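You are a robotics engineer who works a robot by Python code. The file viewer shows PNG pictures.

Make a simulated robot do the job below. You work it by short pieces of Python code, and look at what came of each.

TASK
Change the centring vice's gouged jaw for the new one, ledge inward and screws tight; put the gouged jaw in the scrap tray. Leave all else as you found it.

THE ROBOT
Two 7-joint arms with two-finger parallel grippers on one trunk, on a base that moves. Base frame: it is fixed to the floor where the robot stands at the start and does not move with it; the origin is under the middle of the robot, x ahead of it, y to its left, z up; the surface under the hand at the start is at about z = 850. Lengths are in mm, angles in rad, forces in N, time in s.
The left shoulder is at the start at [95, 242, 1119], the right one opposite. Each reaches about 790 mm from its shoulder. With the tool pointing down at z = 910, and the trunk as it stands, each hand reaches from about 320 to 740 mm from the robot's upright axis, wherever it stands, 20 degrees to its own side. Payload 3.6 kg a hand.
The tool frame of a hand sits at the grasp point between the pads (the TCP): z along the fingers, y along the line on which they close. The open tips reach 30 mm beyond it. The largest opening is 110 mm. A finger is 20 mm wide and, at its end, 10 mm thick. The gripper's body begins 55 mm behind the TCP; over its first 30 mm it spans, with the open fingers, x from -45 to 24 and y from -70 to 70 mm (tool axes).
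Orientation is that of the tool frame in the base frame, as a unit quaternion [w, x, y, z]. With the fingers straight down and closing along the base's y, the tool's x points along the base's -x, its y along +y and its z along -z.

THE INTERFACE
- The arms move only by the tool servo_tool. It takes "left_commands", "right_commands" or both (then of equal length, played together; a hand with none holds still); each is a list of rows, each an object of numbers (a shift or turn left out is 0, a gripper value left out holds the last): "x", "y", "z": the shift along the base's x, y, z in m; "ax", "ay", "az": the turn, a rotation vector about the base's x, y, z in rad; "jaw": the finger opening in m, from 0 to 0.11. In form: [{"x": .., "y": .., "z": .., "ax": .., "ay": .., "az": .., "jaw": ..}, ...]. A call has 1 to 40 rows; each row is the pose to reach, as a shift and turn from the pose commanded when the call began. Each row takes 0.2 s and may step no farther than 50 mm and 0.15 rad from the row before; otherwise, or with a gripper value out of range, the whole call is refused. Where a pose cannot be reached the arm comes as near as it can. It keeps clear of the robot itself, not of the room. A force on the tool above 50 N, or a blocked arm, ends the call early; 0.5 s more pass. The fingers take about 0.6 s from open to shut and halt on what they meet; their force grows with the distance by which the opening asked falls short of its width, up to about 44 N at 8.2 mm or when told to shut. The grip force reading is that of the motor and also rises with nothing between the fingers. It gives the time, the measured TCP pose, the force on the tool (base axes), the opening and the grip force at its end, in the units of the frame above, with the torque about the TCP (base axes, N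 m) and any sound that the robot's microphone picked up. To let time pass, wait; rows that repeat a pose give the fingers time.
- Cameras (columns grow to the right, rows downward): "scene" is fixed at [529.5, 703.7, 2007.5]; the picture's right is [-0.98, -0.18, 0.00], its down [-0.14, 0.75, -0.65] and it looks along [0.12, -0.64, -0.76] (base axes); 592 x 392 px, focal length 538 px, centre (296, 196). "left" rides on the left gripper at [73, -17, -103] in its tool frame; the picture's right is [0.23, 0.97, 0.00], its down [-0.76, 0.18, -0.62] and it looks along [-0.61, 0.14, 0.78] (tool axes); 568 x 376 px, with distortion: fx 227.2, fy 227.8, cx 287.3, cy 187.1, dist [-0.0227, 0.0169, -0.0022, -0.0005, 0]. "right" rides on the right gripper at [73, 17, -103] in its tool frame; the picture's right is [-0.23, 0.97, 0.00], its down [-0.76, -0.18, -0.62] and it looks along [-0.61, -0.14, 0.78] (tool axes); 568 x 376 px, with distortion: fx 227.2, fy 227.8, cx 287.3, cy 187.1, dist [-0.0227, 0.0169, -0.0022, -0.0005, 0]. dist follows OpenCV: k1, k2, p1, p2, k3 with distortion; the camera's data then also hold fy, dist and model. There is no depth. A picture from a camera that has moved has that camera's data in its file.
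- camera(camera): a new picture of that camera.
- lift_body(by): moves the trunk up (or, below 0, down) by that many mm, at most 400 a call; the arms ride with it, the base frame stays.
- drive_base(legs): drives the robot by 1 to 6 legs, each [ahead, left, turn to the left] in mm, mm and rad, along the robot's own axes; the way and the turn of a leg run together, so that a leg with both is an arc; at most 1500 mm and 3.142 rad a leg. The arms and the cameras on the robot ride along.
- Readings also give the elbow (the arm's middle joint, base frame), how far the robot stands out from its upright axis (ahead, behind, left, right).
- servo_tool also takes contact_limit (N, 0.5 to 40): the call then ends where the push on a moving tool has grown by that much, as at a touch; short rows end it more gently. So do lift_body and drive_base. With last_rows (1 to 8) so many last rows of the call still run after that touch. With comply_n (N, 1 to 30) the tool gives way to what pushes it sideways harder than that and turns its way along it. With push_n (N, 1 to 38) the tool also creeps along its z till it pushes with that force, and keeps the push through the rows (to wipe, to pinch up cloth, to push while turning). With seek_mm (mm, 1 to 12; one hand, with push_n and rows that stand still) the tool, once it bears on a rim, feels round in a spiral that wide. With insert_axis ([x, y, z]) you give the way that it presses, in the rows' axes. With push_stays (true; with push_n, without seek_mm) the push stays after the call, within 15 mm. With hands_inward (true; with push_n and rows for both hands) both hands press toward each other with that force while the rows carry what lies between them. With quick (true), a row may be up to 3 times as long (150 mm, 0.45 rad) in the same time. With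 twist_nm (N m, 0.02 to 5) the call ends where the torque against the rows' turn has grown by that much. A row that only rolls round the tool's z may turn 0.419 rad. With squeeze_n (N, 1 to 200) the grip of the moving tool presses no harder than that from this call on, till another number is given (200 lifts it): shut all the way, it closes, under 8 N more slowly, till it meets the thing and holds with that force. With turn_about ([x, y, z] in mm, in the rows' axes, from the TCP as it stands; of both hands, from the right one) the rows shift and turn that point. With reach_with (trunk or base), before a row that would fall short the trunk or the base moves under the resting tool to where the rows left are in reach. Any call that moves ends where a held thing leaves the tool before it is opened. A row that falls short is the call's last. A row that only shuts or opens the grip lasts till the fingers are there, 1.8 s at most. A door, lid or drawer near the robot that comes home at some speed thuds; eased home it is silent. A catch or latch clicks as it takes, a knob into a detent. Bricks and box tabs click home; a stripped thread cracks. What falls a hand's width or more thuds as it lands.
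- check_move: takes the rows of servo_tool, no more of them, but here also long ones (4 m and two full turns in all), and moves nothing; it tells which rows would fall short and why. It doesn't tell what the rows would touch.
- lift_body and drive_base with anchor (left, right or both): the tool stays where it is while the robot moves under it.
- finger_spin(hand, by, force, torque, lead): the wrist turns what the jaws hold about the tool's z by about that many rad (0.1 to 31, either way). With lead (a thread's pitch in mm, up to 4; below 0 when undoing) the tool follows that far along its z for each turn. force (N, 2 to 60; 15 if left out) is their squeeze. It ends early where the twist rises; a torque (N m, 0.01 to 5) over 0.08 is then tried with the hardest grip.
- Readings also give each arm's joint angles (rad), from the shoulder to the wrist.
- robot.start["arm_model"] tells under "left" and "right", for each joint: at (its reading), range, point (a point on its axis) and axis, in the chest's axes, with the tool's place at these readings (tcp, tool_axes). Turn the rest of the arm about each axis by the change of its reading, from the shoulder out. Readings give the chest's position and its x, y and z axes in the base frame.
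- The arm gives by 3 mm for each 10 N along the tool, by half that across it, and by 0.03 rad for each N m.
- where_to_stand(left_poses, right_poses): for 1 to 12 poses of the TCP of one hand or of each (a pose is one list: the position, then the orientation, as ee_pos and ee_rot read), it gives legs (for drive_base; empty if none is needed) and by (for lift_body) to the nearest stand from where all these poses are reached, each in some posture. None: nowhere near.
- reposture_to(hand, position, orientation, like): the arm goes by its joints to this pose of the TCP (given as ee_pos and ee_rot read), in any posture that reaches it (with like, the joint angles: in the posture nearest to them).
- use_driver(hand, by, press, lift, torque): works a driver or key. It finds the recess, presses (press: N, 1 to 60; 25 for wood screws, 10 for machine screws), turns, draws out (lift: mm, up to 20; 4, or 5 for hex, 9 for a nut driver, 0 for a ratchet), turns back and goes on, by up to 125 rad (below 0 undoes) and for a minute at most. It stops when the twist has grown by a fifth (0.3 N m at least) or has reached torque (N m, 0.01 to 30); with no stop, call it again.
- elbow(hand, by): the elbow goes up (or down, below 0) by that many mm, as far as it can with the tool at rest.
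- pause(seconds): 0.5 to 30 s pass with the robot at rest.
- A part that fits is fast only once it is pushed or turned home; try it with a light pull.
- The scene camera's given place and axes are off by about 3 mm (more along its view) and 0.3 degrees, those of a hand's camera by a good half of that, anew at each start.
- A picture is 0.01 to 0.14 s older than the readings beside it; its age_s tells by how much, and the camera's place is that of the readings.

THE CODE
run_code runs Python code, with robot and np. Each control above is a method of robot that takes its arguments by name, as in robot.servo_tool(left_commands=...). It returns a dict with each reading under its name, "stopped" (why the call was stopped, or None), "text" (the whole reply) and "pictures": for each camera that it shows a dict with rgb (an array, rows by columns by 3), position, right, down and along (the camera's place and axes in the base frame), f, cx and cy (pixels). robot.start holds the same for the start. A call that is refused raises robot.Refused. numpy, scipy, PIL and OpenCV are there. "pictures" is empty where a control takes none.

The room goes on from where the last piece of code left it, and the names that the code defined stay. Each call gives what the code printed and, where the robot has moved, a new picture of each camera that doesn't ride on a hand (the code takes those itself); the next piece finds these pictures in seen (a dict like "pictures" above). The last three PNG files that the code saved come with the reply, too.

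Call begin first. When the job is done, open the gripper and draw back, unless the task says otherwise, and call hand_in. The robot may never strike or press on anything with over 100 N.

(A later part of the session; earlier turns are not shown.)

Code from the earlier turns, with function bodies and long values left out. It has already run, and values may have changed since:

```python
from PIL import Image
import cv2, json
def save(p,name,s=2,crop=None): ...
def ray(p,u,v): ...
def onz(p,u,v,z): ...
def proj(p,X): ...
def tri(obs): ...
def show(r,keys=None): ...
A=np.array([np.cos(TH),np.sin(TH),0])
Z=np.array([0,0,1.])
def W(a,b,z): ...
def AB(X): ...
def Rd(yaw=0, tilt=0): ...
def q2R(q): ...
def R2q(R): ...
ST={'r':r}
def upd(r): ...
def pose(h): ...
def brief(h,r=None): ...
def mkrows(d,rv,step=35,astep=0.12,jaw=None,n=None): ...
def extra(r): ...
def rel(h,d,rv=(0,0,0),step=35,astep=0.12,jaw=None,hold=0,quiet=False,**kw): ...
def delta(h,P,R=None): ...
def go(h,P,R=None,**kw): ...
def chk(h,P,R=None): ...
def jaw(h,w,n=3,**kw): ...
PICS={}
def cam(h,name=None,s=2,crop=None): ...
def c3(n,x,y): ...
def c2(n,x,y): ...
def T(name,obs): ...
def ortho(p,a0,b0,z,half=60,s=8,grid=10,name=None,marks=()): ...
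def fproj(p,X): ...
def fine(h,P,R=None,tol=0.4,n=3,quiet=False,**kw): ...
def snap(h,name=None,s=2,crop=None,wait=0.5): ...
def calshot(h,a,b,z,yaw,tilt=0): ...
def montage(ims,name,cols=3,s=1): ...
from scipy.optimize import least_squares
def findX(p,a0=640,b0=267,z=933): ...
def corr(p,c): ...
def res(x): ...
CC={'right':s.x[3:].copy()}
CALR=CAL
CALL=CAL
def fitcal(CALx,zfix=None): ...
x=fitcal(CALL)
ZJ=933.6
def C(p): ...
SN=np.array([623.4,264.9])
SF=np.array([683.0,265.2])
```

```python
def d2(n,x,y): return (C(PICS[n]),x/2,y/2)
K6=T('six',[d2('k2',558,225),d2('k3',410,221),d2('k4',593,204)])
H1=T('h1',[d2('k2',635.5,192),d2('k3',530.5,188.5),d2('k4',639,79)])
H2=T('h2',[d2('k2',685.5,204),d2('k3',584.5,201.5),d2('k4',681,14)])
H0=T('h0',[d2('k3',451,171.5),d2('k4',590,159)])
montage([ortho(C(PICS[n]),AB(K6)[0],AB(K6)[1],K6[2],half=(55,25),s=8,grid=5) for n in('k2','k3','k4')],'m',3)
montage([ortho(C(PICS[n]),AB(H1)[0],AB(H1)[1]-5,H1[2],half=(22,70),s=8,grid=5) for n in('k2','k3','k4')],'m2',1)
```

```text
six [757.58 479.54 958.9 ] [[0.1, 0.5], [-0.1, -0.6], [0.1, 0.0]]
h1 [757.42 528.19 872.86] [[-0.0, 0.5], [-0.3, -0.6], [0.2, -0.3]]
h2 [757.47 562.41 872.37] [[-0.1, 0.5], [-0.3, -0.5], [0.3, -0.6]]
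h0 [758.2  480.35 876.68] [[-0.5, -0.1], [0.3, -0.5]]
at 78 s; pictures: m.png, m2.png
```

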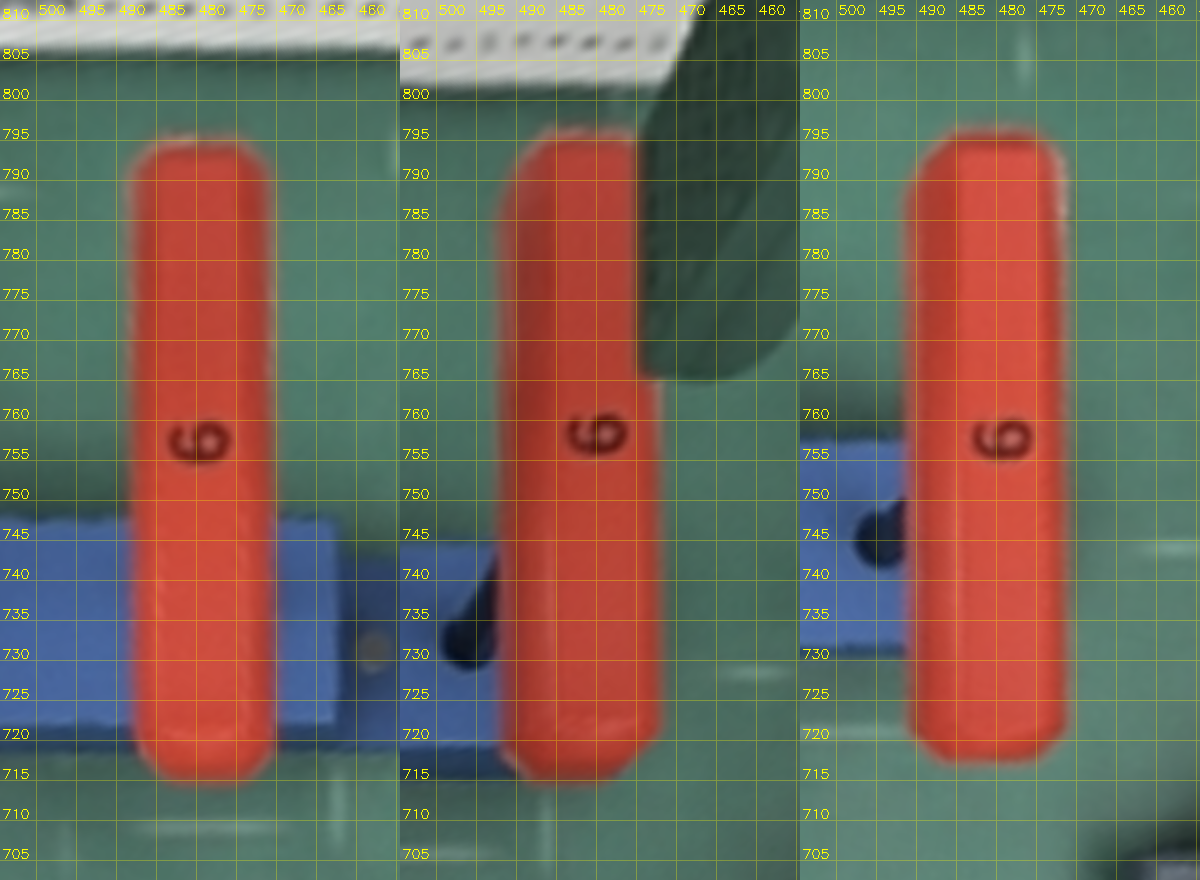

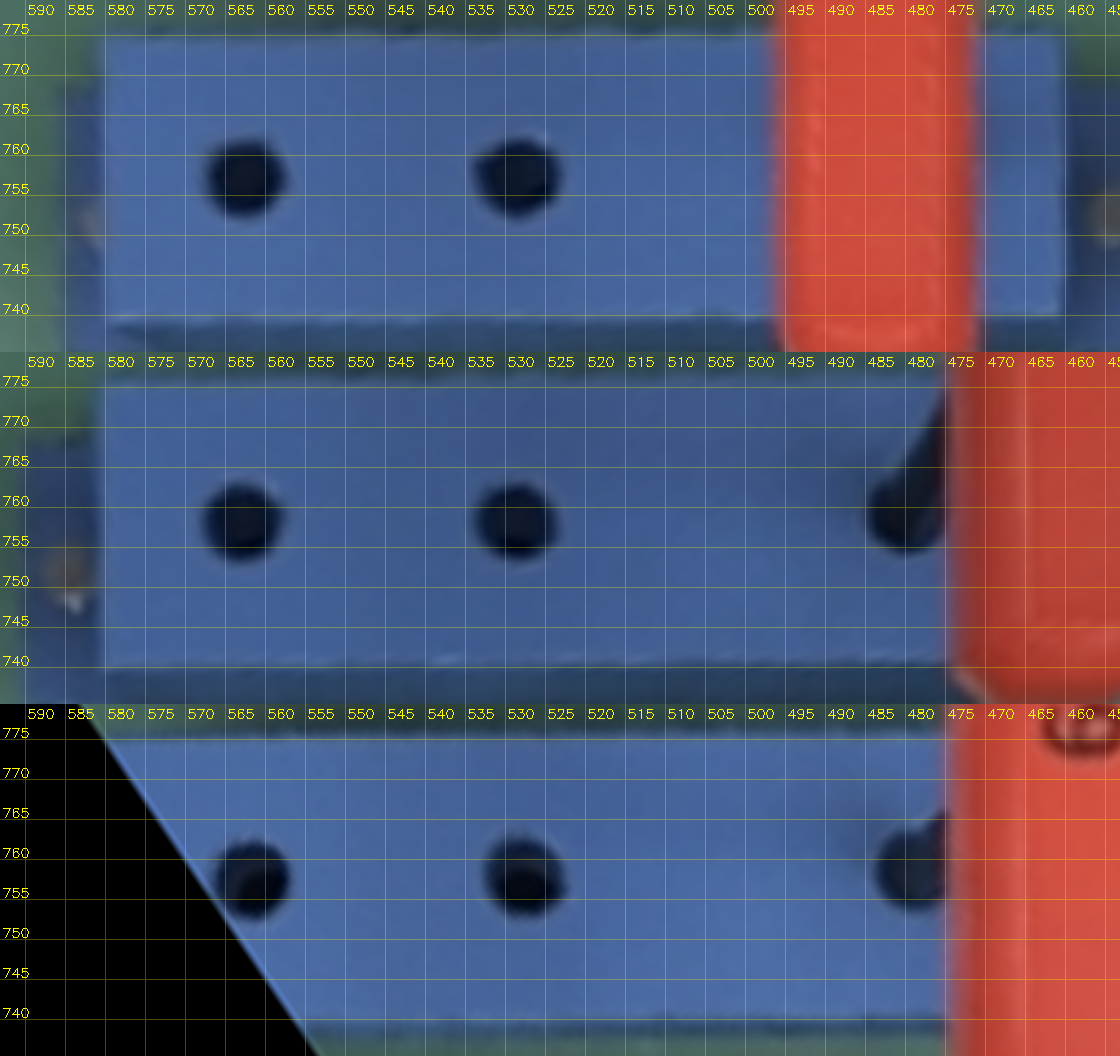

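```python
KP=np.array([757.7,479.5])
go('left',W(*KP,1020),Rd(0),jaw=50)
fine('left',W(*KP,1000),Rd(0))
go('left',W(*KP,950),Rd(0),contact_limit=6)
fine('left',W(*KP,950),Rd(0))
p=snap('left','g1',3,(130,40,480,270))
ortho(C(p),*KP,K6[2],half=(55,35),s=8,grid=5,name='m',marks=[KP]);
```

```text
left t 80.8 abz [ 755.98  478.33 1021.3 ] rot [0.011, -0.004, 0.002] F [-0.34  0.5  -0.7 ] T [ 0.    0.02 -0.02] gap 49.9 gf 0.0 stop: None
  >> left joints allow a turn about the tool's z of: [5.061, -1.92]
left t 83.1 abz [ 757.83  478.85 1000.  ] rot [0.005, 0.007, 0.002] F [ 0.09  0.04 -0.4 ] T [-0.02 -0.01  0.02] gap 49.9 gf 0.0 stop: None
left t 85.5 abz [757.73 478.36 947.2 ] rot [0.003, -0.003, -0.002] F [ 0.51 -0.65 -0.1 ] T [-0.01 -0.   -0.05] gap 49.9 gf 0.0 stop: None
  >> left joints allow a turn about the tool's z of: [4.887, -2.094]
left t 87.7 abz [756.01 479.23 950.2 ] rot [-0.005, -0.007, -0.002] F [ 0.29  0.57 -0.2 ] T [-0.01 -0.   -0.01] gap 49.9 gf 0.1 stop: None
at 88 s; pictures: scene, g1.png, m.png
```

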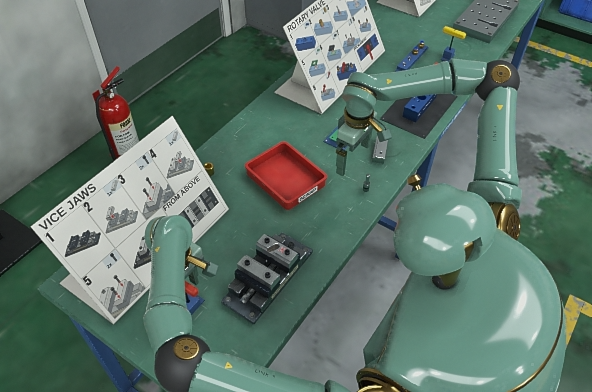

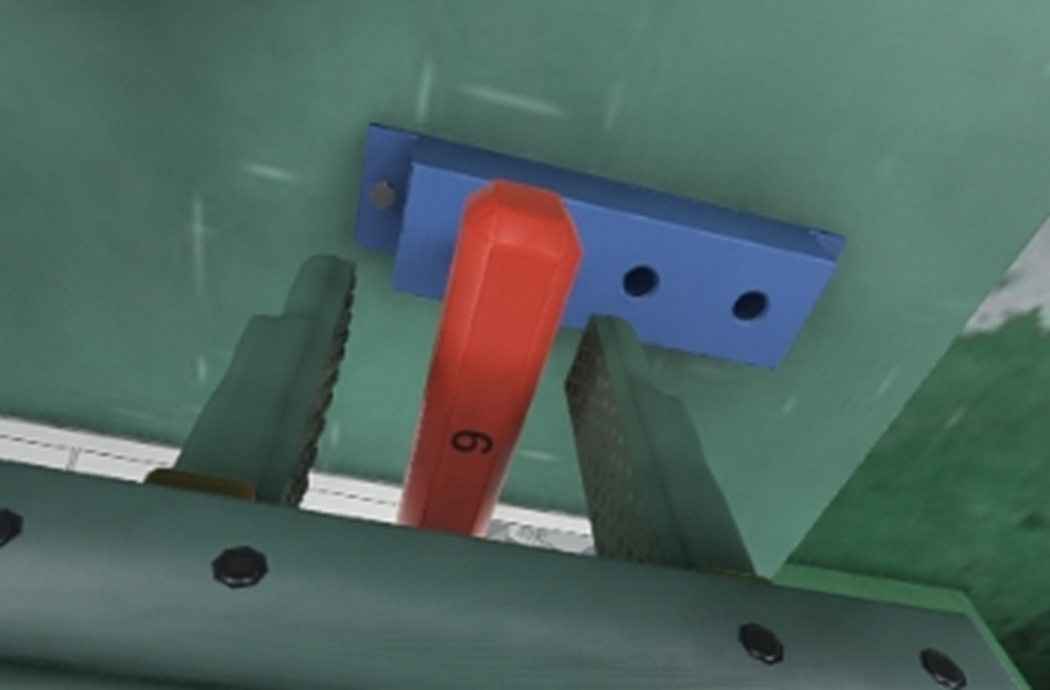

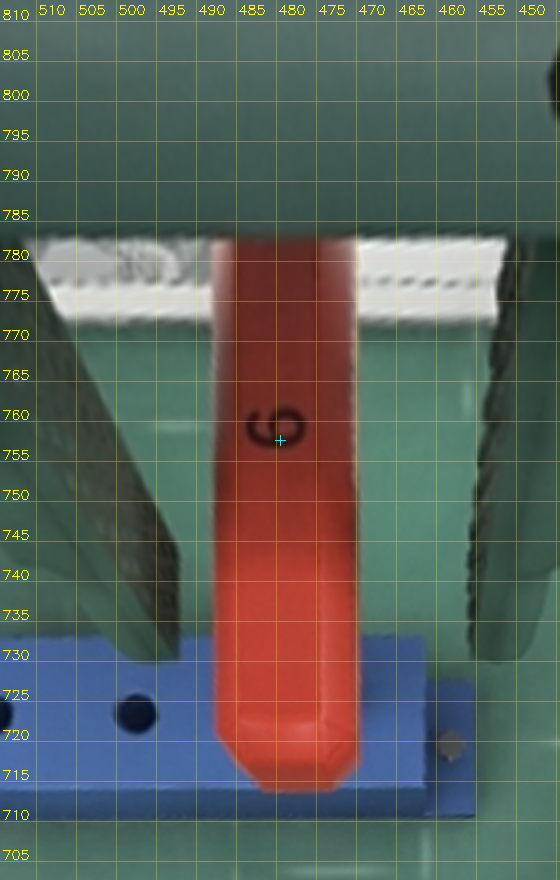

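```python
PICS['g1']=p
K6=T('six',[d2('k2',558,225),d2('k3',410,221),d2('k4',593,204),(C(p),130+472/3,40+442/3)])
def fine(h,P,R=None,tol=0.45,atol=0.004,n=6,gain=0.6,verbose=False,first=True,**kw):
    r=ST['r']
    if first: r=go(h,P,R,quiet=True,hold=1,**kw)
    for i in range(n):
        if first and r['stopped']: break
        d,rv=delta(h,P,R)
        if verbose: print('   err',AB(d),AB(rv)*1000)
        if np.linalg.norm(d)<tol and np.linalg.norm(rv)<atol: break
        r=rel(h,d*gain,rv*gain,quiet=True,hold=1)
        if r['stopped']: break
    brief(h)
    return r
fine('left',W(757.8,479.6,951),Rd(0),verbose=True,first=False,n=8);
```

```text
six [757.19 479.73 960.54] [[0.3, 0.8], [-0.4, -0.3], [-0.1, 0.2], [0.4, -0.9]]
   err [1.65 0.2  0.8 ] [2.64 6.71 2.31]
   err [0.5  0.56 0.6 ] [-2.38  1.53  0.36]
   err [0.59 0.6  0.6 ] [-2.38  1.53  0.36]
   err [-0.    0.44  0.2 ] [-2.38  1.53  0.36]
   err [-0.76  0.42 -2.2 ] [5.87 1.27 0.36]
   err [0.09 0.48 1.  ] [5.87 1.27 0.36]
   err [-0.01  0.22  0.6 ] [-0.26 -8.24  0.36]
   err [ 0.79  0.14 -1.6 ] [1.11 4.33 0.36]
left t 93.2 abz [758.54 480.92 951.7 ] rot [-0.001, -0.004, -0.0] F [-0.85 -0.06 -0.2 ] T [ 0.03  0.   -0.01] gap 49.9 gf 0.0 stop: None
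at 93 s; pictures: scene
```

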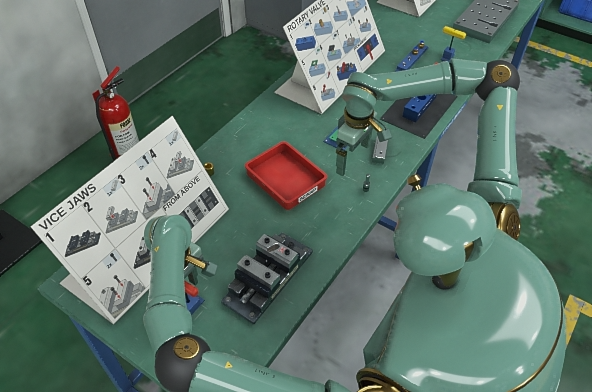

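```python
def fine(h,P,R=None,tol=0.5,ztol=1.3,atol=0.007,n=10,gain=0.5,verbose=False,first=True,off=None,**kw):
    # off: point in tool frame that should be at P
    r=ST['r']
    def err():
        p,R0=pose(h)
        rv=np.zeros(3) if R is None else (R*R0.inv()).as_rotvec()
        if off is None: return np.array(P)-p,rv,np.array(P)-p
        e=np.array(P)-(p+R0.apply(off))
        return e,rv,e
    ta=lambda: {} if off is None else dict(turn_about=[float(v) for v in pose(h)[1].apply(off)])
    if first:
        d,rv,e=err(); r=rel(h,d,rv,quiet=True,hold=1,**ta(),**kw)
    for i in range(n):
        if (first or i) and r['stopped']: break
        d,rv,e=err()
        if verbose: print('   err',AB(e),AB(rv)*1000)
        if np.linalg.norm(e[:2])<tol and abs(e[2])<ztol and np.linalg.norm(rv)<atol: break
        r=rel(h,d*gain,rv*gain*0.6,quiet=True,hold=1,**ta())
    d,rv,e=err(); print('fine err',AB(e),AB(rv)*1000,'iters',i)
    brief(h)
    return r
fine('left',W(757.5,479.7,951.5),Rd(0),verbose=True,first=False)
jaw('left',0,n=3,squeeze_n=200)
upd(robot.pause(seconds=0.5)); brief('left'); KEYGRIP=pose('left')
p=snap('left','g2',3,(130,40,480,270),wait=0)
```

```text
err [-1.04 -1.22 -0.2 ] [1.11 4.33 0.36]
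   err [-1.03 -1.   -0.2 ] [-6.29  0.68  2.31]
   err [-0.94 -0.96 -0.1 ] [-6.29  0.68  2.31]
   err [0.54 0.37 0.6 ] [ 0.85 -3.91  0.36]
   err [-0.15 -0.27 -1.2 ] [ 0.42 -1.96  0.36]
fine err [-0.15 -0.27 -1.2 ] [ 0.42 -1.96  0.36] iters 4
left t 95.7 abz [757.65 479.97 952.7 ] rot [-0.0, 0.002, -0.0] F [ 0.79  0.91 -0.1 ] T [-0.    0.03  0.  ] gap 49.9 gf 0.0 stop: None
left t 96.7 abz [757.82 479.61 953.1 ] rot [0.002, 0.002, -0.0] F [0.67 1.18 3.1 ] T [ 0.03 -0.03 -0.01] gap 17.3 gf 43.7 stop: None
  >> left joints allow a turn about the tool's z of: [4.887, -2.094]
left t 97.2 abz [757.86 479.52 953.1 ] rot [0.002, 0.002, -0.0] F [0.5  0.12 2.9 ] T [ 0.07 -0.07 -0.01] gap 17.3 gf 43.7 stop: None
at 97 s; pictures: scene, g2.png
```

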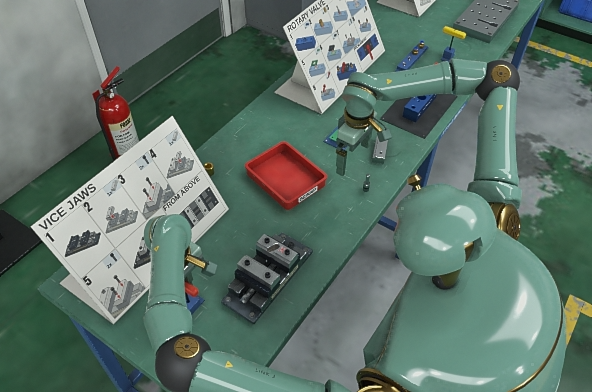

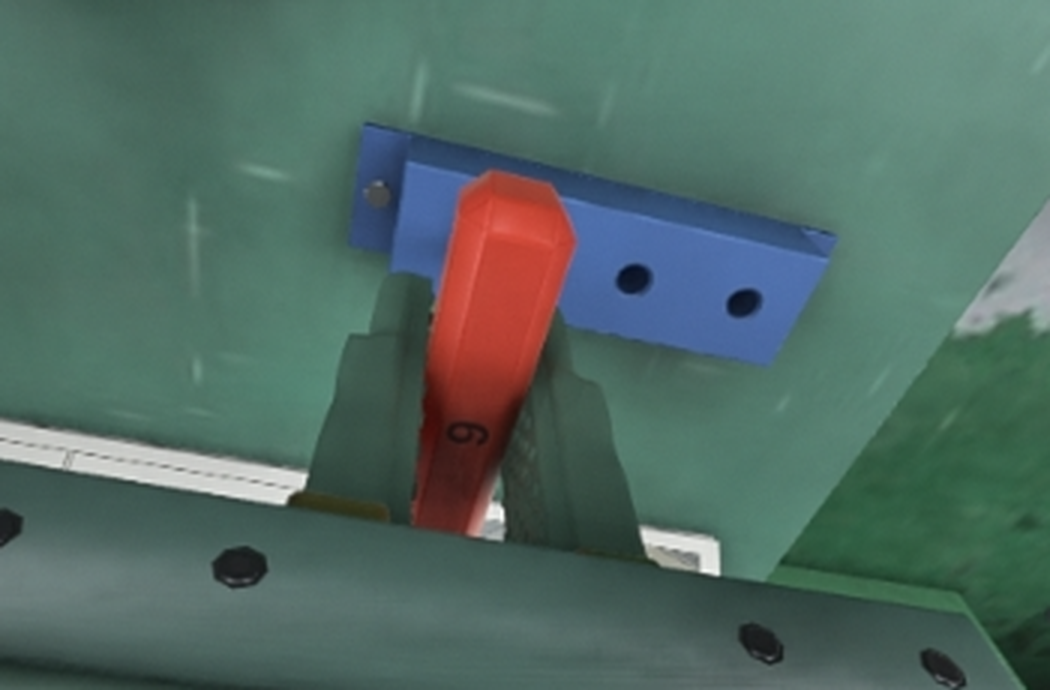

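```python
rel('left',[0,0,40],step=10,contact_limit=10)
rel('left',[0,0,95])
go('left',W(*SN,1075),Rd(0))
# look-at orientation for a hand camera
CAMT={'left':(np.array([73,-17,-103.]),np.array([-0.61,0.14,0.78])),'right':(np.array([73,17,-103.]),np.array([-0.61,-0.14,0.78]))}
print(ST['r']['right_joint angles'])
for P,R in [(W(640,120,1000),Rd(1.2,-0.3)),(W(630,130,990),Rd(0,0)),(W(620,130,990),Rd(-0.5,0))]:
    chk('right',P,R)
```

```text
left t 99.2 abz [755.51 478.89 992.3 ] rot [-0.001, 0.004, -0.0] F [ 0.41  0.07 -0.4 ] T [0.04 0.02 0.01] gap 17.3 gf 44.0 stop: None
  >> left joints allow a turn about the tool's z of: [4.887, -2.094]
left t 100.3 abz [ 755.53  481.97 1087.5 ] rot [-0.001, 0.004, -0.0] F [ 0.2  -0.68 -0.9 ] T [0.01 0.02 0.03] gap 17.3 gf 43.6 stop: None
  >> left joints allow a turn about the tool's z of: [5.061, -1.745]
left t 102.4 abz [ 624.19  263.57 1074.1 ] rot [0.0, -0.002, 0.002] F [-0.27 -0.12 -1.  ] T [ 0.   -0.01  0.  ] gap 17.3 gf 44.1 stop: None
  >> left joints allow a turn about the tool's z of: [5.585, -1.396]
[2.8, 0.934, -2.543, 1.887, -1.566, 1.63, -3.007]
right hand would fall short: row 1, 2, 3, 4, 5, 6, 7, 8, 9, 10, 11 (row 1: joint 3, 7 at its end (1 is at the shoulder); short by 5.0 mm and 0.07 rad; another posture of the arm reaches the last pose; with reach_with the robot looks for a place from which the rows are in reach)
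every row is in reach
every row is in reach
at 102 s; pictures: scene
```

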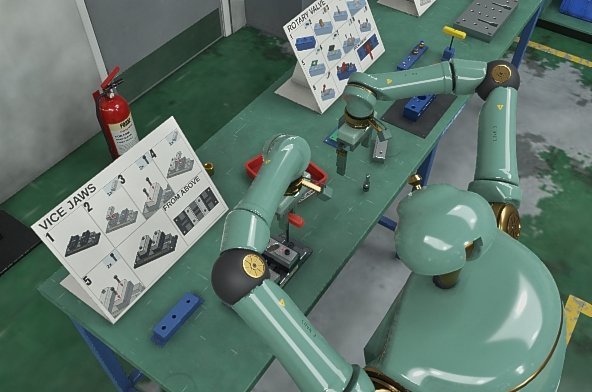

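```python
go('right',W(620,20,1060),Rd(-0.3))
rel('right',[0,0,0],[0,0,-4.41],astep=0.3)
print(ST['r']['right_joint angles'])
chk('right',W(630,130,1000),Rd(1.57,-0.45))
```

```text
right t 103.5 abz [ 619.63   19.57 1060.8 ] rot [-0.002, 0.002, -0.297] F [-0.34  0.5   0.6 ] T [0.   0.01 0.03] gap 110.1 gf 0.1 stop: None
  >> right joints allow a turn about the tool's z of: [5.585, -0.349]
right t 107.0 abz [ 618.33   18.32 1061.4 ] rot [0.001, -0.007, 1.573] F [0.02 0.67 0.1 ] T [-0.   -0.02  0.03] gap 110.1 gf 0.0 stop: None
  >> right joints allow a turn about the tool's z of: [1.222, -4.712]
[2.349, 1.028, -1.89, 1.901, -1.911, 2.016, 1.738]
every row is in reach
at 107 s; pictures: scene
```

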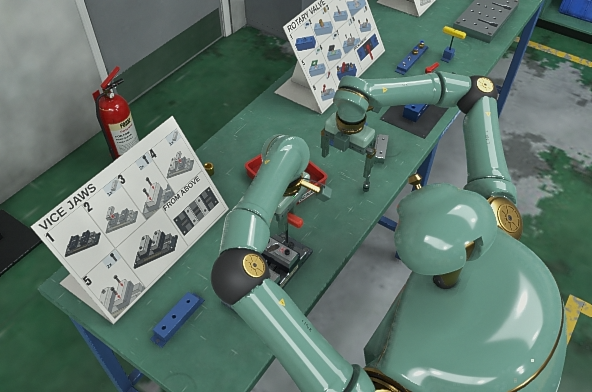

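```python
go('right',W(645,100,1020),Rd(1.57,-0.6),quiet=True)
go('right',W(645,185,985),Rd(1.57,-0.6),contact_limit=5)
TIP=[]
for yaw in (0,-1.57,-3.0):
    go('left',W(*SN,1062),Rd(yaw),astep=0.25)
    p=snap('right'); p['L']=pose('left'); TIP.append(p); brief('left')
save(TIP[0],'a.png',2)
for p in TIP: print(fproj(C(p),p['L'][0]+p['L'][1].apply([0,0,100])))
```

```text
right t 112.4 abz [644.2  187.97 985.6 ] rot [0.474, -0.47, 1.516] F [-0.09 -1.25  0.  ] T [-0.01 -0.02 -0.02] gap 110.1 gf 0.0 stop: None
  >> right joints allow a turn about the tool's z of: [0.873, -5.061]
left t 113.0 abz [ 624.07  262.63 1062.6 ] rot [0.0, -0.002, 0.002] F [ 0.44 -0.24 -0.9 ] T [ 0.03  0.03 -0.04] gap 17.3 gf 43.9 stop: None
  >> left joints allow a turn about the tool's z of: [5.585, -1.396]
left t 113.5 abz [ 624.22  263.25 1062.7 ] rot [0.0, -0.002, 0.002] F [-0.15 -0.4  -0.5 ] T [0.   0.01 0.  ] gap 17.3 gf 43.8 stop: None
left t 115.2 abz [ 625.11  265.41 1061.9 ] rot [0.003, -0.002, -1.576] F [-0.18 -0.08 -0.7 ] T [-0.01 -0.    0.  ] gap 17.3 gf 43.6 stop: None
  >> left joints allow a turn about the tool's z of: [4.014, -2.967]
left t 115.7 abz [ 624.83  265.07 1061.7 ] rot [0.001, -0.004, -1.571] F [ 0.02 -0.76 -1.  ] T [ 0.01 -0.04  0.  ] gap 17.3 gf 44.0 stop: None
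left t 117.3 abz [ 621.78  265.   1061.3 ] rot [-0.007, 0.005, -3.001] F [ 0.21 -0.46 -0.8 ] T [-0.06  0.02  0.02] gap 17.3 gf 44.0 stop: None
  >> left joints allow a turn about the tool's z of: [2.618, -4.363]
left t 117.8 abz [ 621.74  265.09 1061.5 ] rot [-0.001, 0.006, -2.998] F [ 0.46  0.21 -0.6 ] T [0.04 0.01 0.  ] gap 17.3 gf 44.2 stop: None
[[325.13 177.77]]
[[324.13 177.46]]
[[328.15 176.71]]
at 118 s; pictures: scene, a.png
```

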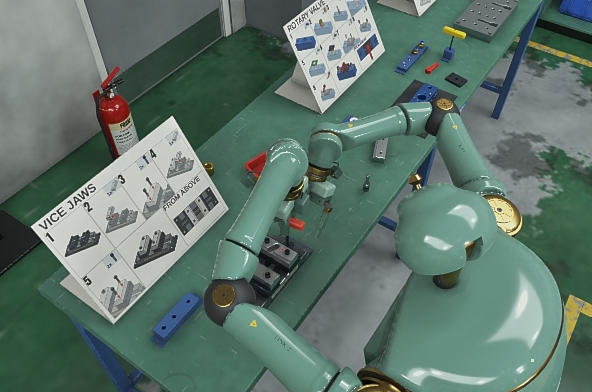

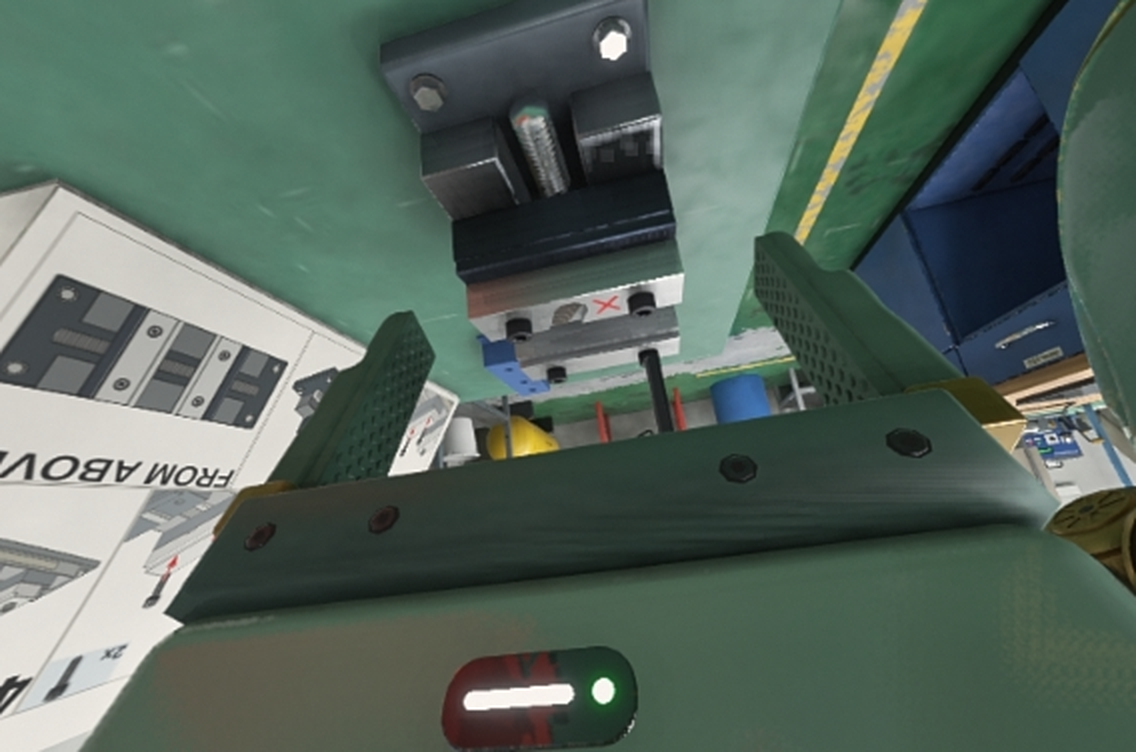

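```python
def side(p,P0,U,half=(30,20),s=10,grid=5,name=None,pts=(),lines=()):
    # vertical plane through P0, horizontal axis U (image right), z up; labels are U-coordinate and z
    P0=np.array(P0,float);hz,hu=half;u0=P0@U;z0=P0[2]
    zz=hz-(np.arange(int(2*hz*s))+.5)/s; uu=-hu+(np.arange(int(2*hu*s))+.5)/s
    Zg,Ug=np.meshgrid(zz,uu,indexing='ij')
    X=P0+Zg.reshape(-1,1)*Z+Ug.reshape(-1,1)*U
    uv=fproj(p,X).reshape(Zg.shape+(2,)).astype(np.float32)-0.5
    im=cv2.remap(p['rgb'],uv[...,0],uv[...,1],cv2.INTER_CUBIC)
    im=(255*(im/255.)**0.7).astype(np.uint8)
    ov=im.copy()
    if grid:
        for z in np.arange(np.ceil((z0-hz)/grid)*grid,z0+hz,grid):
            y=int((z0+hz-z)*s); cv2.line(ov,(0,y),(im.shape[1],y),(255,255,0),1)
            for I in(im,ov): cv2.putText(I,'%d'%z,(2,y-2),0,0.42,(255,255,0),1)
        for u in np.arange(np.ceil((u0-hu)/grid)*grid,u0+hu,grid):
            x=int((u-u0+hu)*s); cv2.line(ov,(x,0),(x,im.shape[0]),(255,255,0),1)
            for I in(im,ov): cv2.putText(I,'%d'%abs(u),(x+2,14),0,0.42,(255,255,0),1)
        im=cv2.addWeighted(ov,0.3,im,0.7,0)
    N=np.cross(U,Z)
    def px(X):
        o=p['position'];d=np.array(X)-o;Y=o+d*((P0-o)@N)/(d@N)
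        return (int((Y@U-u0+hu)*s),int((z0+hz-Y[2])*s))
    for X in pts: cv2.drawMarker(im,px(X),(0,255,255),0,12,1)
    for X,Y in lines: cv2.line(im,px(X),px(Y),(0,255,255),1)
    if name: Image.fromarray(im).save(name+'.png')
    return im
ims=[]
for p in TIP:
    P,R=p['L']
    ims.append(side(C(p),W(*SN,960),A,half=(38,22),s=12,pts=[P+R.apply([0,0,100]),W(*SN,941.6)],lines=[(P+R.apply([0,0,60]),P+R.apply([0,0,100]))]))
montage(ims,'m')
```

```text
at 118 s; pictures: m.png
```

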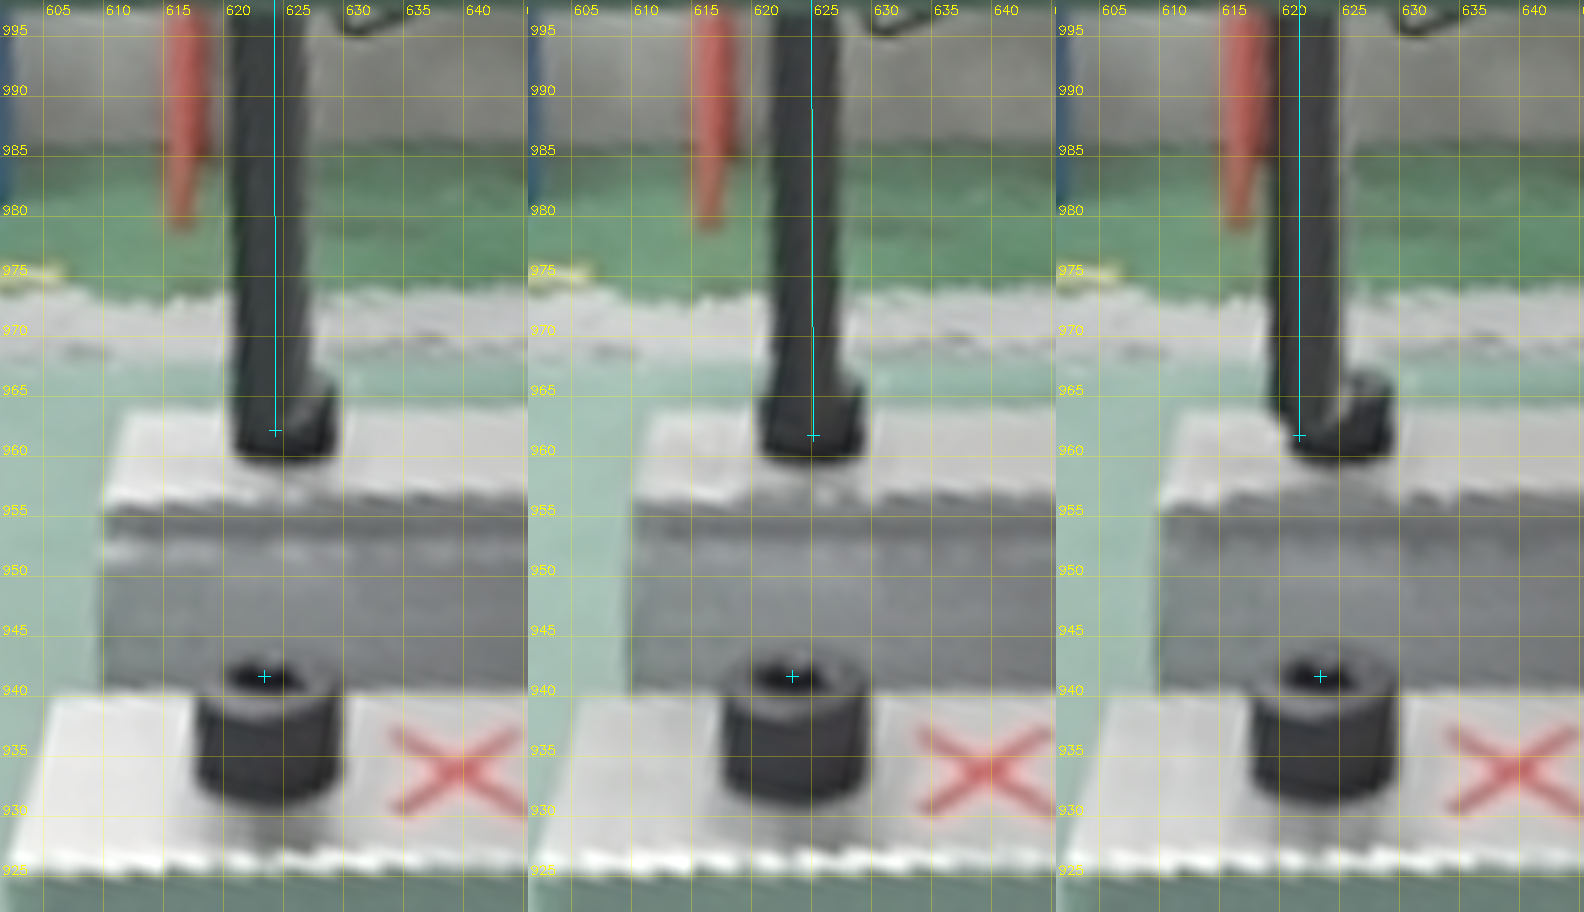

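```python
KT=np.array([0,0,98.5])
go('right',W(650,155,980),Rd(1.57,-0.6),quiet=True)
go('left',W(*SN,1058),Rd(-2.0),astep=0.25,quiet=True)
fine('left',W(*SN,947.6),Rd(-2.0),off=KT)
p0=snap('right')
r=upd(robot.use_driver(hand='left',by=-6.0,press=10,lift=5)); brief('left'); extra(r)
p1=snap('right')
montage([side(C(p),W(*SN,950),A,half=(30,22),s=12,pts=[W(*SN,941.6)]) for p in(p0,p1)],'m',2)
```

```text
fine err [-0.64  0.94 -1.3 ] [-2.82  5.66  3.37] iters 9
left t 126.5 abz [ 623.48  263.68 1047.4 ] rot [0.007, -0.001, -2.003] F [ 1.2  -0.22 -0.5 ] T [ 0.    0.   -0.02] gap 17.3 gf 44.3 stop: None
left t 166.9 abz [ 622.43  265.51 1043.9 ] rot [0.009, -0.004, 0.852] F [-0.03  0.31 -0.5 ] T [-0.    0.01  0.01] gap 17.3 gf 43.9 stop: None
  >> turned: -5.952
at 167 s; pictures: scene, m.png
```

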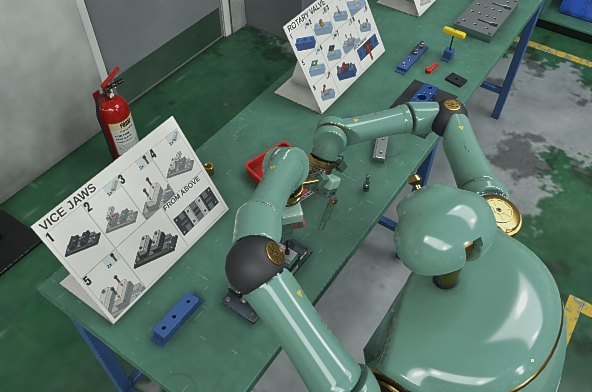

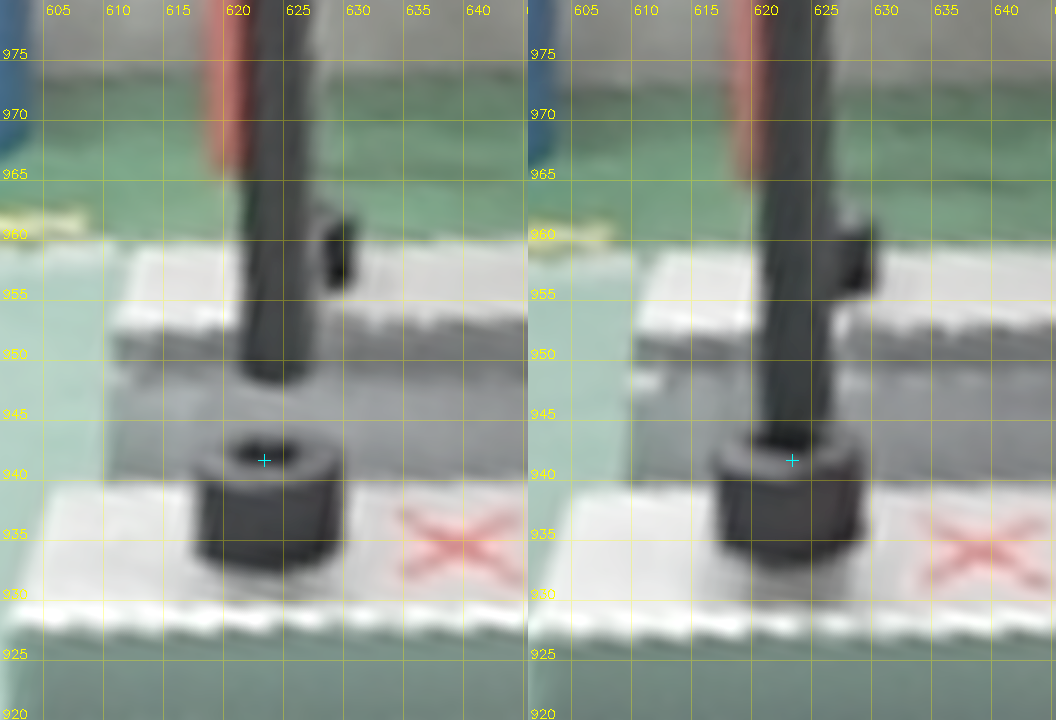

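```python
rel('left',[0,0,15],step=5,contact_limit=8)
def yawto(h,yaw):
    # continuous roll from the present yaw (in -pi..pi) to the given yaw
    p,R=pose(h); y0=(R*Rd().inv()).as_rotvec()[2]
    return rel(h,[0,0,0],[0,0,yaw-y0],astep=0.25)
yawto('left',-2.0)
go('left',W(*SF,1058),Rd(-2.0),quiet=True)
fine('left',W(*SF,947.6),Rd(-2.0),off=KT,tol=0.8,atol=0.009)
p0=snap('right')
r=upd(robot.use_driver(hand='left',by=-6.0,press=10,lift=5)); brief('left'); extra(r)
p1=snap('right')
montage([side(C(p),W(*SF,950),A,half=(30,22),s=12,pts=[W(*SF,941.6)]) for p in(p0,p1)],'m',2)
```

```text
left t 168.5 abz [ 621.43  263.85 1057.4 ] rot [0.009, -0.004, 0.852] F [-0.15 -0.4  -1.  ] T [-0.04  0.05  0.  ] gap 17.3 gf 43.7 stop: None
  >> left joints allow a turn about the tool's z of: [6.283, -0.524]
left t 171.4 abz [ 621.72  265.85 1058.1 ] rot [-0.005, -0.008, -2.001] F [0.05 0.13 0.1 ] T [ 0.02 -0.   -0.01] gap 17.3 gf 44.2 stop: None
  >> left joints allow a turn about the tool's z of: [3.665, -3.316]
fine err [ 0.11 -0.68 -0.3 ] [-5.65  2.83  4.07] iters 4
left t 175.6 abz [ 682.61  265.32 1046.4 ] rot [0.006, 0.004, -2.004] F [-0.4   0.15 -0.6 ] T [0.05 0.   0.03] gap 17.3 gf 44.1 stop: None
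left t 216.8 abz [ 682.52  265.28 1043.  ] rot [0.01, -0.015, 1.03] F [-0.65  0.47 -0.3 ] T [-0.   -0.02 -0.02] gap 17.3 gf 43.8 stop: None
  >> turned: -5.952
at 217 s; pictures: scene, m.png
```

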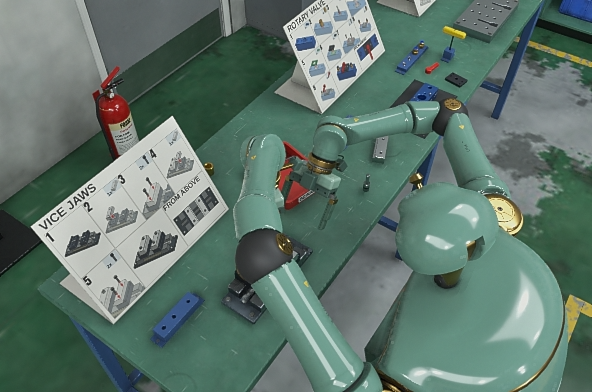

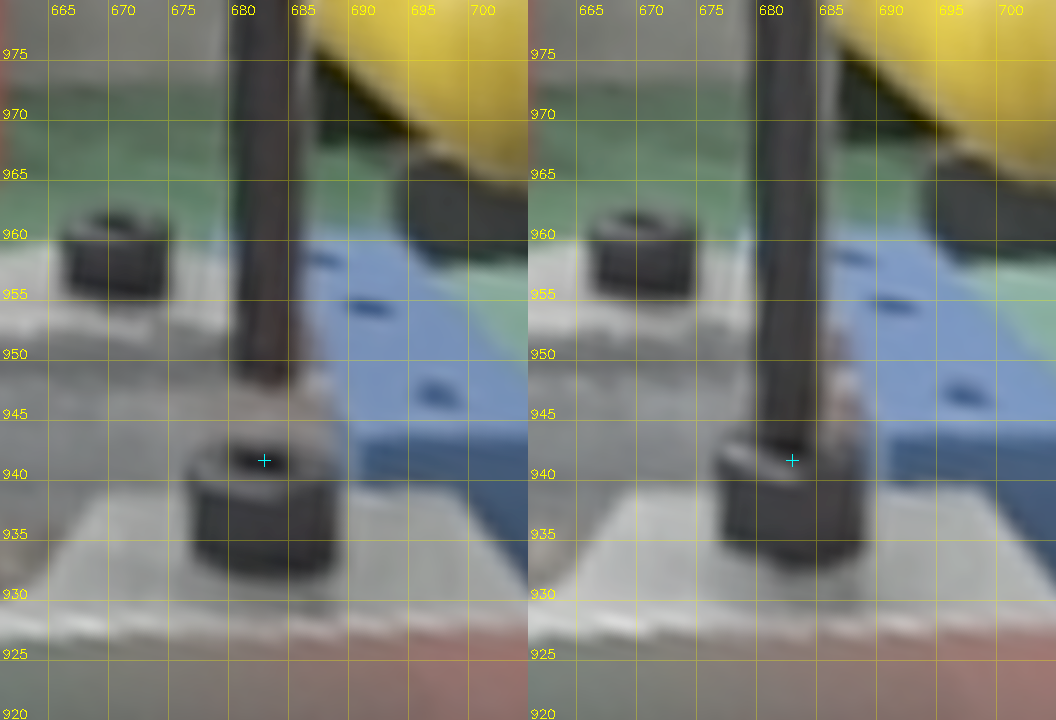

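```python
rel('left',[0,0,15],step=5,contact_limit=8)
def tipcheck(yaws=(0,-1.57),L=98.5,ab=(654,265),z=1052):
    ims=[]
    for yaw in yaws:
        yawto('left',yaw); go('left',W(*ab,z),Rd(yaw),quiet=True)
        p=snap('right'); P,R=pose('left')
        ims.append(side(C(p),P+R.apply([0,0,L-10]),A,half=(22,15),s=14,pts=[P+R.apply([0,0,L])],lines=[(P+R.apply([0,0,L-40]),P+R.apply([0,0,L]))]))
    montage(ims,'m',len(ims))
tipcheck((-1.57,0))
go('left',W(670,330,1085),Rd(0),quiet=True)
go('left',W(*KP,1060),Rd(0),quiet=True)
fine('left',W(757.8,479.6,882),Rd(0),off=KT,tol=0.6,atol=0.009)
p=snap('left','g3',3,(130,40,480,270))
```

```text
left t 218.5 abz [ 682.39  265.55 1056.9 ] rot [0.009, -0.013, 1.032] F [-0.38 -0.61  0.1 ] T [ 0.01 -0.04  0.01] gap 17.3 gf 43.7 stop: None
  >> left joints allow a turn about the tool's z of: [6.283, -0.349]
left t 221.2 abz [ 683.06  266.74 1057.4 ] rot [-0.011, -0.012, -1.574] F [-0.26  0.1  -0.7 ] T [ 0.   -0.01  0.  ] gap 17.3 gf 43.9 stop: None
  >> left joints allow a turn about the tool's z of: [3.84, -2.967]
left t 224.5 abz [ 652.87  264.75 1053.1 ] rot [-0.002, 0.002, -0.002] F [0.86 0.28 0.  ] T [ 0.    0.02 -0.03] gap 17.3 gf 44.4 stop: None
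  >> left joints allow a turn about the tool's z of: [5.411, -1.396]
fine err [ 1.46 -0.    1.4 ] [ 1.95  0.42 -3.98] iters 9
left t 235.3 abz [756.3 479.8 979.1] rot [-0.002, -0.0, 0.004] F [-0.03  0.31 -1.1 ] T [ 0.01 -0.    0.02] gap 17.3 gf 43.8 stop: None
at 236 s; pictures: scene, m.png, g3.png
```

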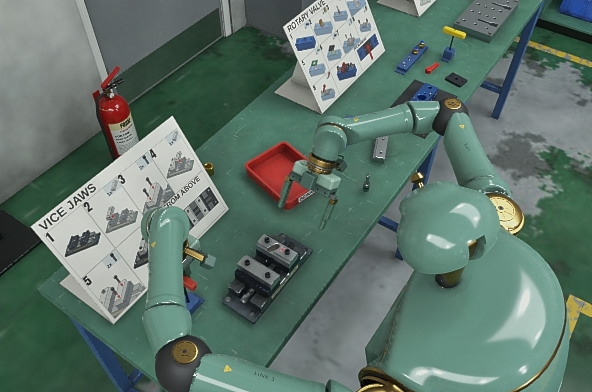

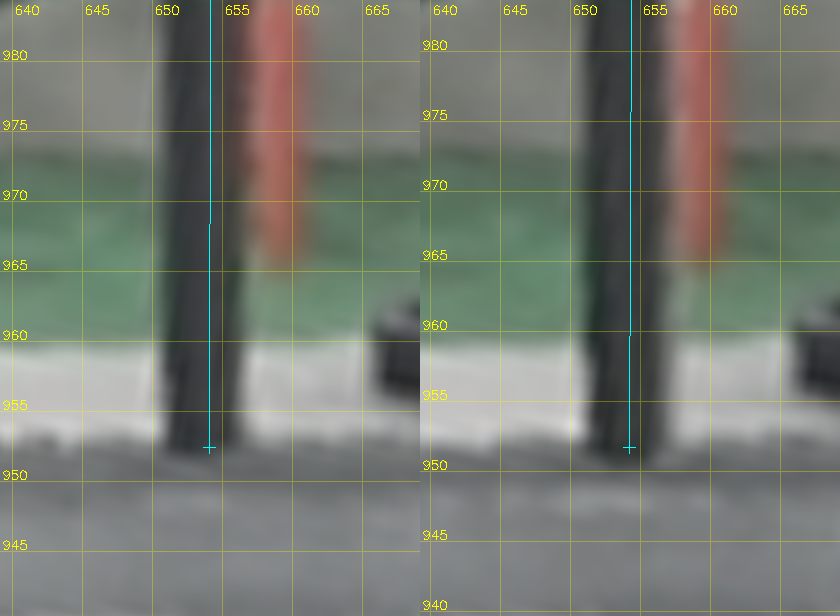

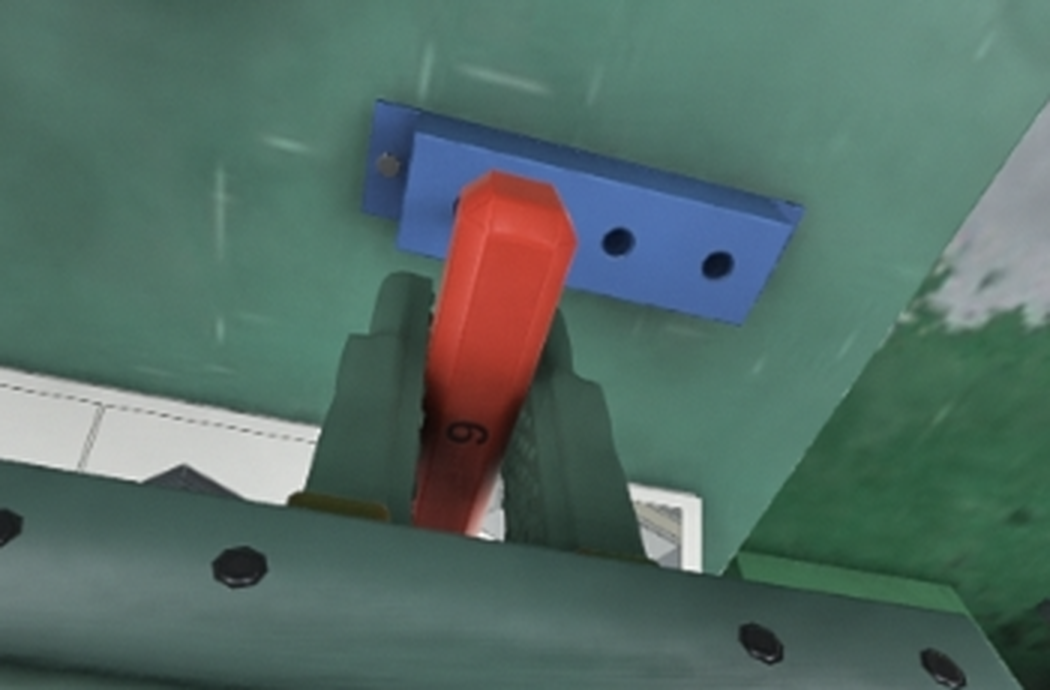

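```python
fine('left',W(757.9,479.6,880),Rd(0),off=KT,tol=0.7,atol=0.012,ztol=2,first=False)
r=rel('left',[0,0,-12],step=2,contact_limit=4)
if not r['stopped']:
    r=go('left',W(757.8,479.6,953.5),Rd(0),step=2,contact_limit=5)
upd(robot.pause(seconds=0.5)); brief('left')
```

```text
fine err [ 0.46 -0.13  0.1 ] [3.49 2.8  2.31] iters 3
left t 237.5 abz [757.16 480.08 978.4 ] rot [-0.003, -0.003, -0.002] F [ 0.71 -0.12 -0.1 ] T [0.01 0.   0.  ] gap 17.3 gf 44.0 stop: None
left t 239.1 abz [758.28 481.25 967.  ] rot [-0.004, -0.001, -0.002] F [-1.61 -0.08  0.1 ] T [-0.01  0.05  0.02] gap 17.3 gf 44.2 stop: None
  >> left joints allow a turn about the tool's z of: [4.887, -2.094]
left t 240.8 abz [758.2  479.01 953.1 ] rot [0.007, 0.004, 0.006] F [0.04 2.33 0.8 ] T [ 0.13 -0.02 -0.01] gap 17.3 gf 44.3 stop: None
  >> left joints allow a turn about the tool's z of: [4.887, -2.094]
left t 241.3 abz [758.15 478.88 953.  ] rot [0.007, 0.004, 0.006] F [ 1.35  2.59 -0.4 ] T [ 0.15 -0.03 -0.01] gap 17.3 gf 44.0 stop: None
at 241 s; pictures: scene
```

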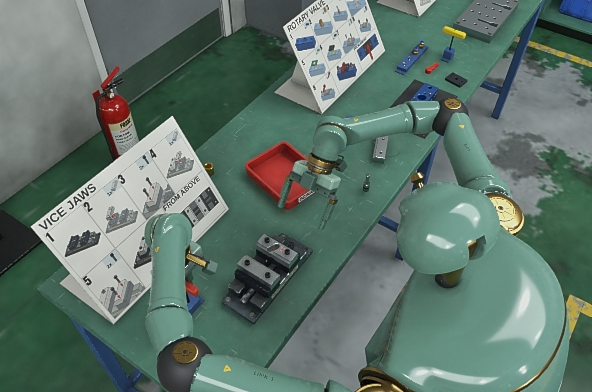

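```python
jaw('left',45,n=3)
rel('left',[0,0,75])
p=snap('left','g4',2)
go('left',W(*SN,1010),Rd(0),jaw=26,quiet=True)
yawto('left',-2.0)
fine('left',W(*SN,980),Rd(-2.0),tol=0.8)
go('left',W(*SN,966),Rd(-2.0),step=2,contact_limit=4)
fine('left',W(*SN,966),Rd(-2.0),first=False,ztol=0.8)
p0=snap('right');p1=snap('left','a',3,(130,40,480,270))
side(C(p0),W(*SN,945),A,half=(25,30),s=12,pts=[W(*SN,942.8)],name='m');
```

```text
left t 242.3 abz [757.09 476.86 954.2 ] rot [0.006, -0.001, 0.004] F [0.72 0.11 0.  ] T [ 0.02  0.03 -0.02] gap 44.8 gf 0.1 stop: None
  >> left joints allow a turn about the tool's z of: [4.887, -2.094]
left t 243.4 abz [ 756.71  477.45 1026.5 ] rot [0.004, 0.001, 0.004] F [-0.07 -0.58  0.3 ] T [-0.02  0.02  0.04] gap 44.8 gf 0.1 stop: None
  >> left joints allow a turn about the tool's z of: [4.887, -1.92]
left t 247.9 abz [ 625.79  267.04 1012.4 ] rot [-0.006, 0.006, -2.003] F [ 0.5   0.12 -0.3 ] T [ 0.01 -0.02 -0.01] gap 26.3 gf 0.1 stop: None
  >> left joints allow a turn about the tool's z of: [3.665, -3.491]
fine err [0.25 0.49 0.6 ] [0.   2.83 1.5 ] iters 2
left t 249.5 abz [623.15 264.41 979.4 ] rot [0.003, -0.002, -2.001] F [ 0.78 -0.74  0.  ] T [0.02 0.01 0.02] gap 26.3 gf 0.1 stop: None
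left t 251.4 abz [622.67 264.97 965.9 ] rot [0.003, -0.002, -2.001] F [ 0.58 -0.07  0.  ] T [ 0.03  0.01 -0.01] gap 26.3 gf 0.0 stop: None
  >> left joints allow a turn about the tool's z of: [3.491, -3.665]
fine err [-1.27  0.45 -0.3 ] [ 0.    2.83 -0.37] iters 9
left t 257.4 abz [624.67 264.45 966.3 ] rot [0.003, -0.002, -2.0] F [-0.29 -0.57 -1.2 ] T [-0.02  0.   -0.01] gap 26.3 gf 0.1 stop: None
at 258 s; pictures: scene, g4.png, a.png, m.png
```

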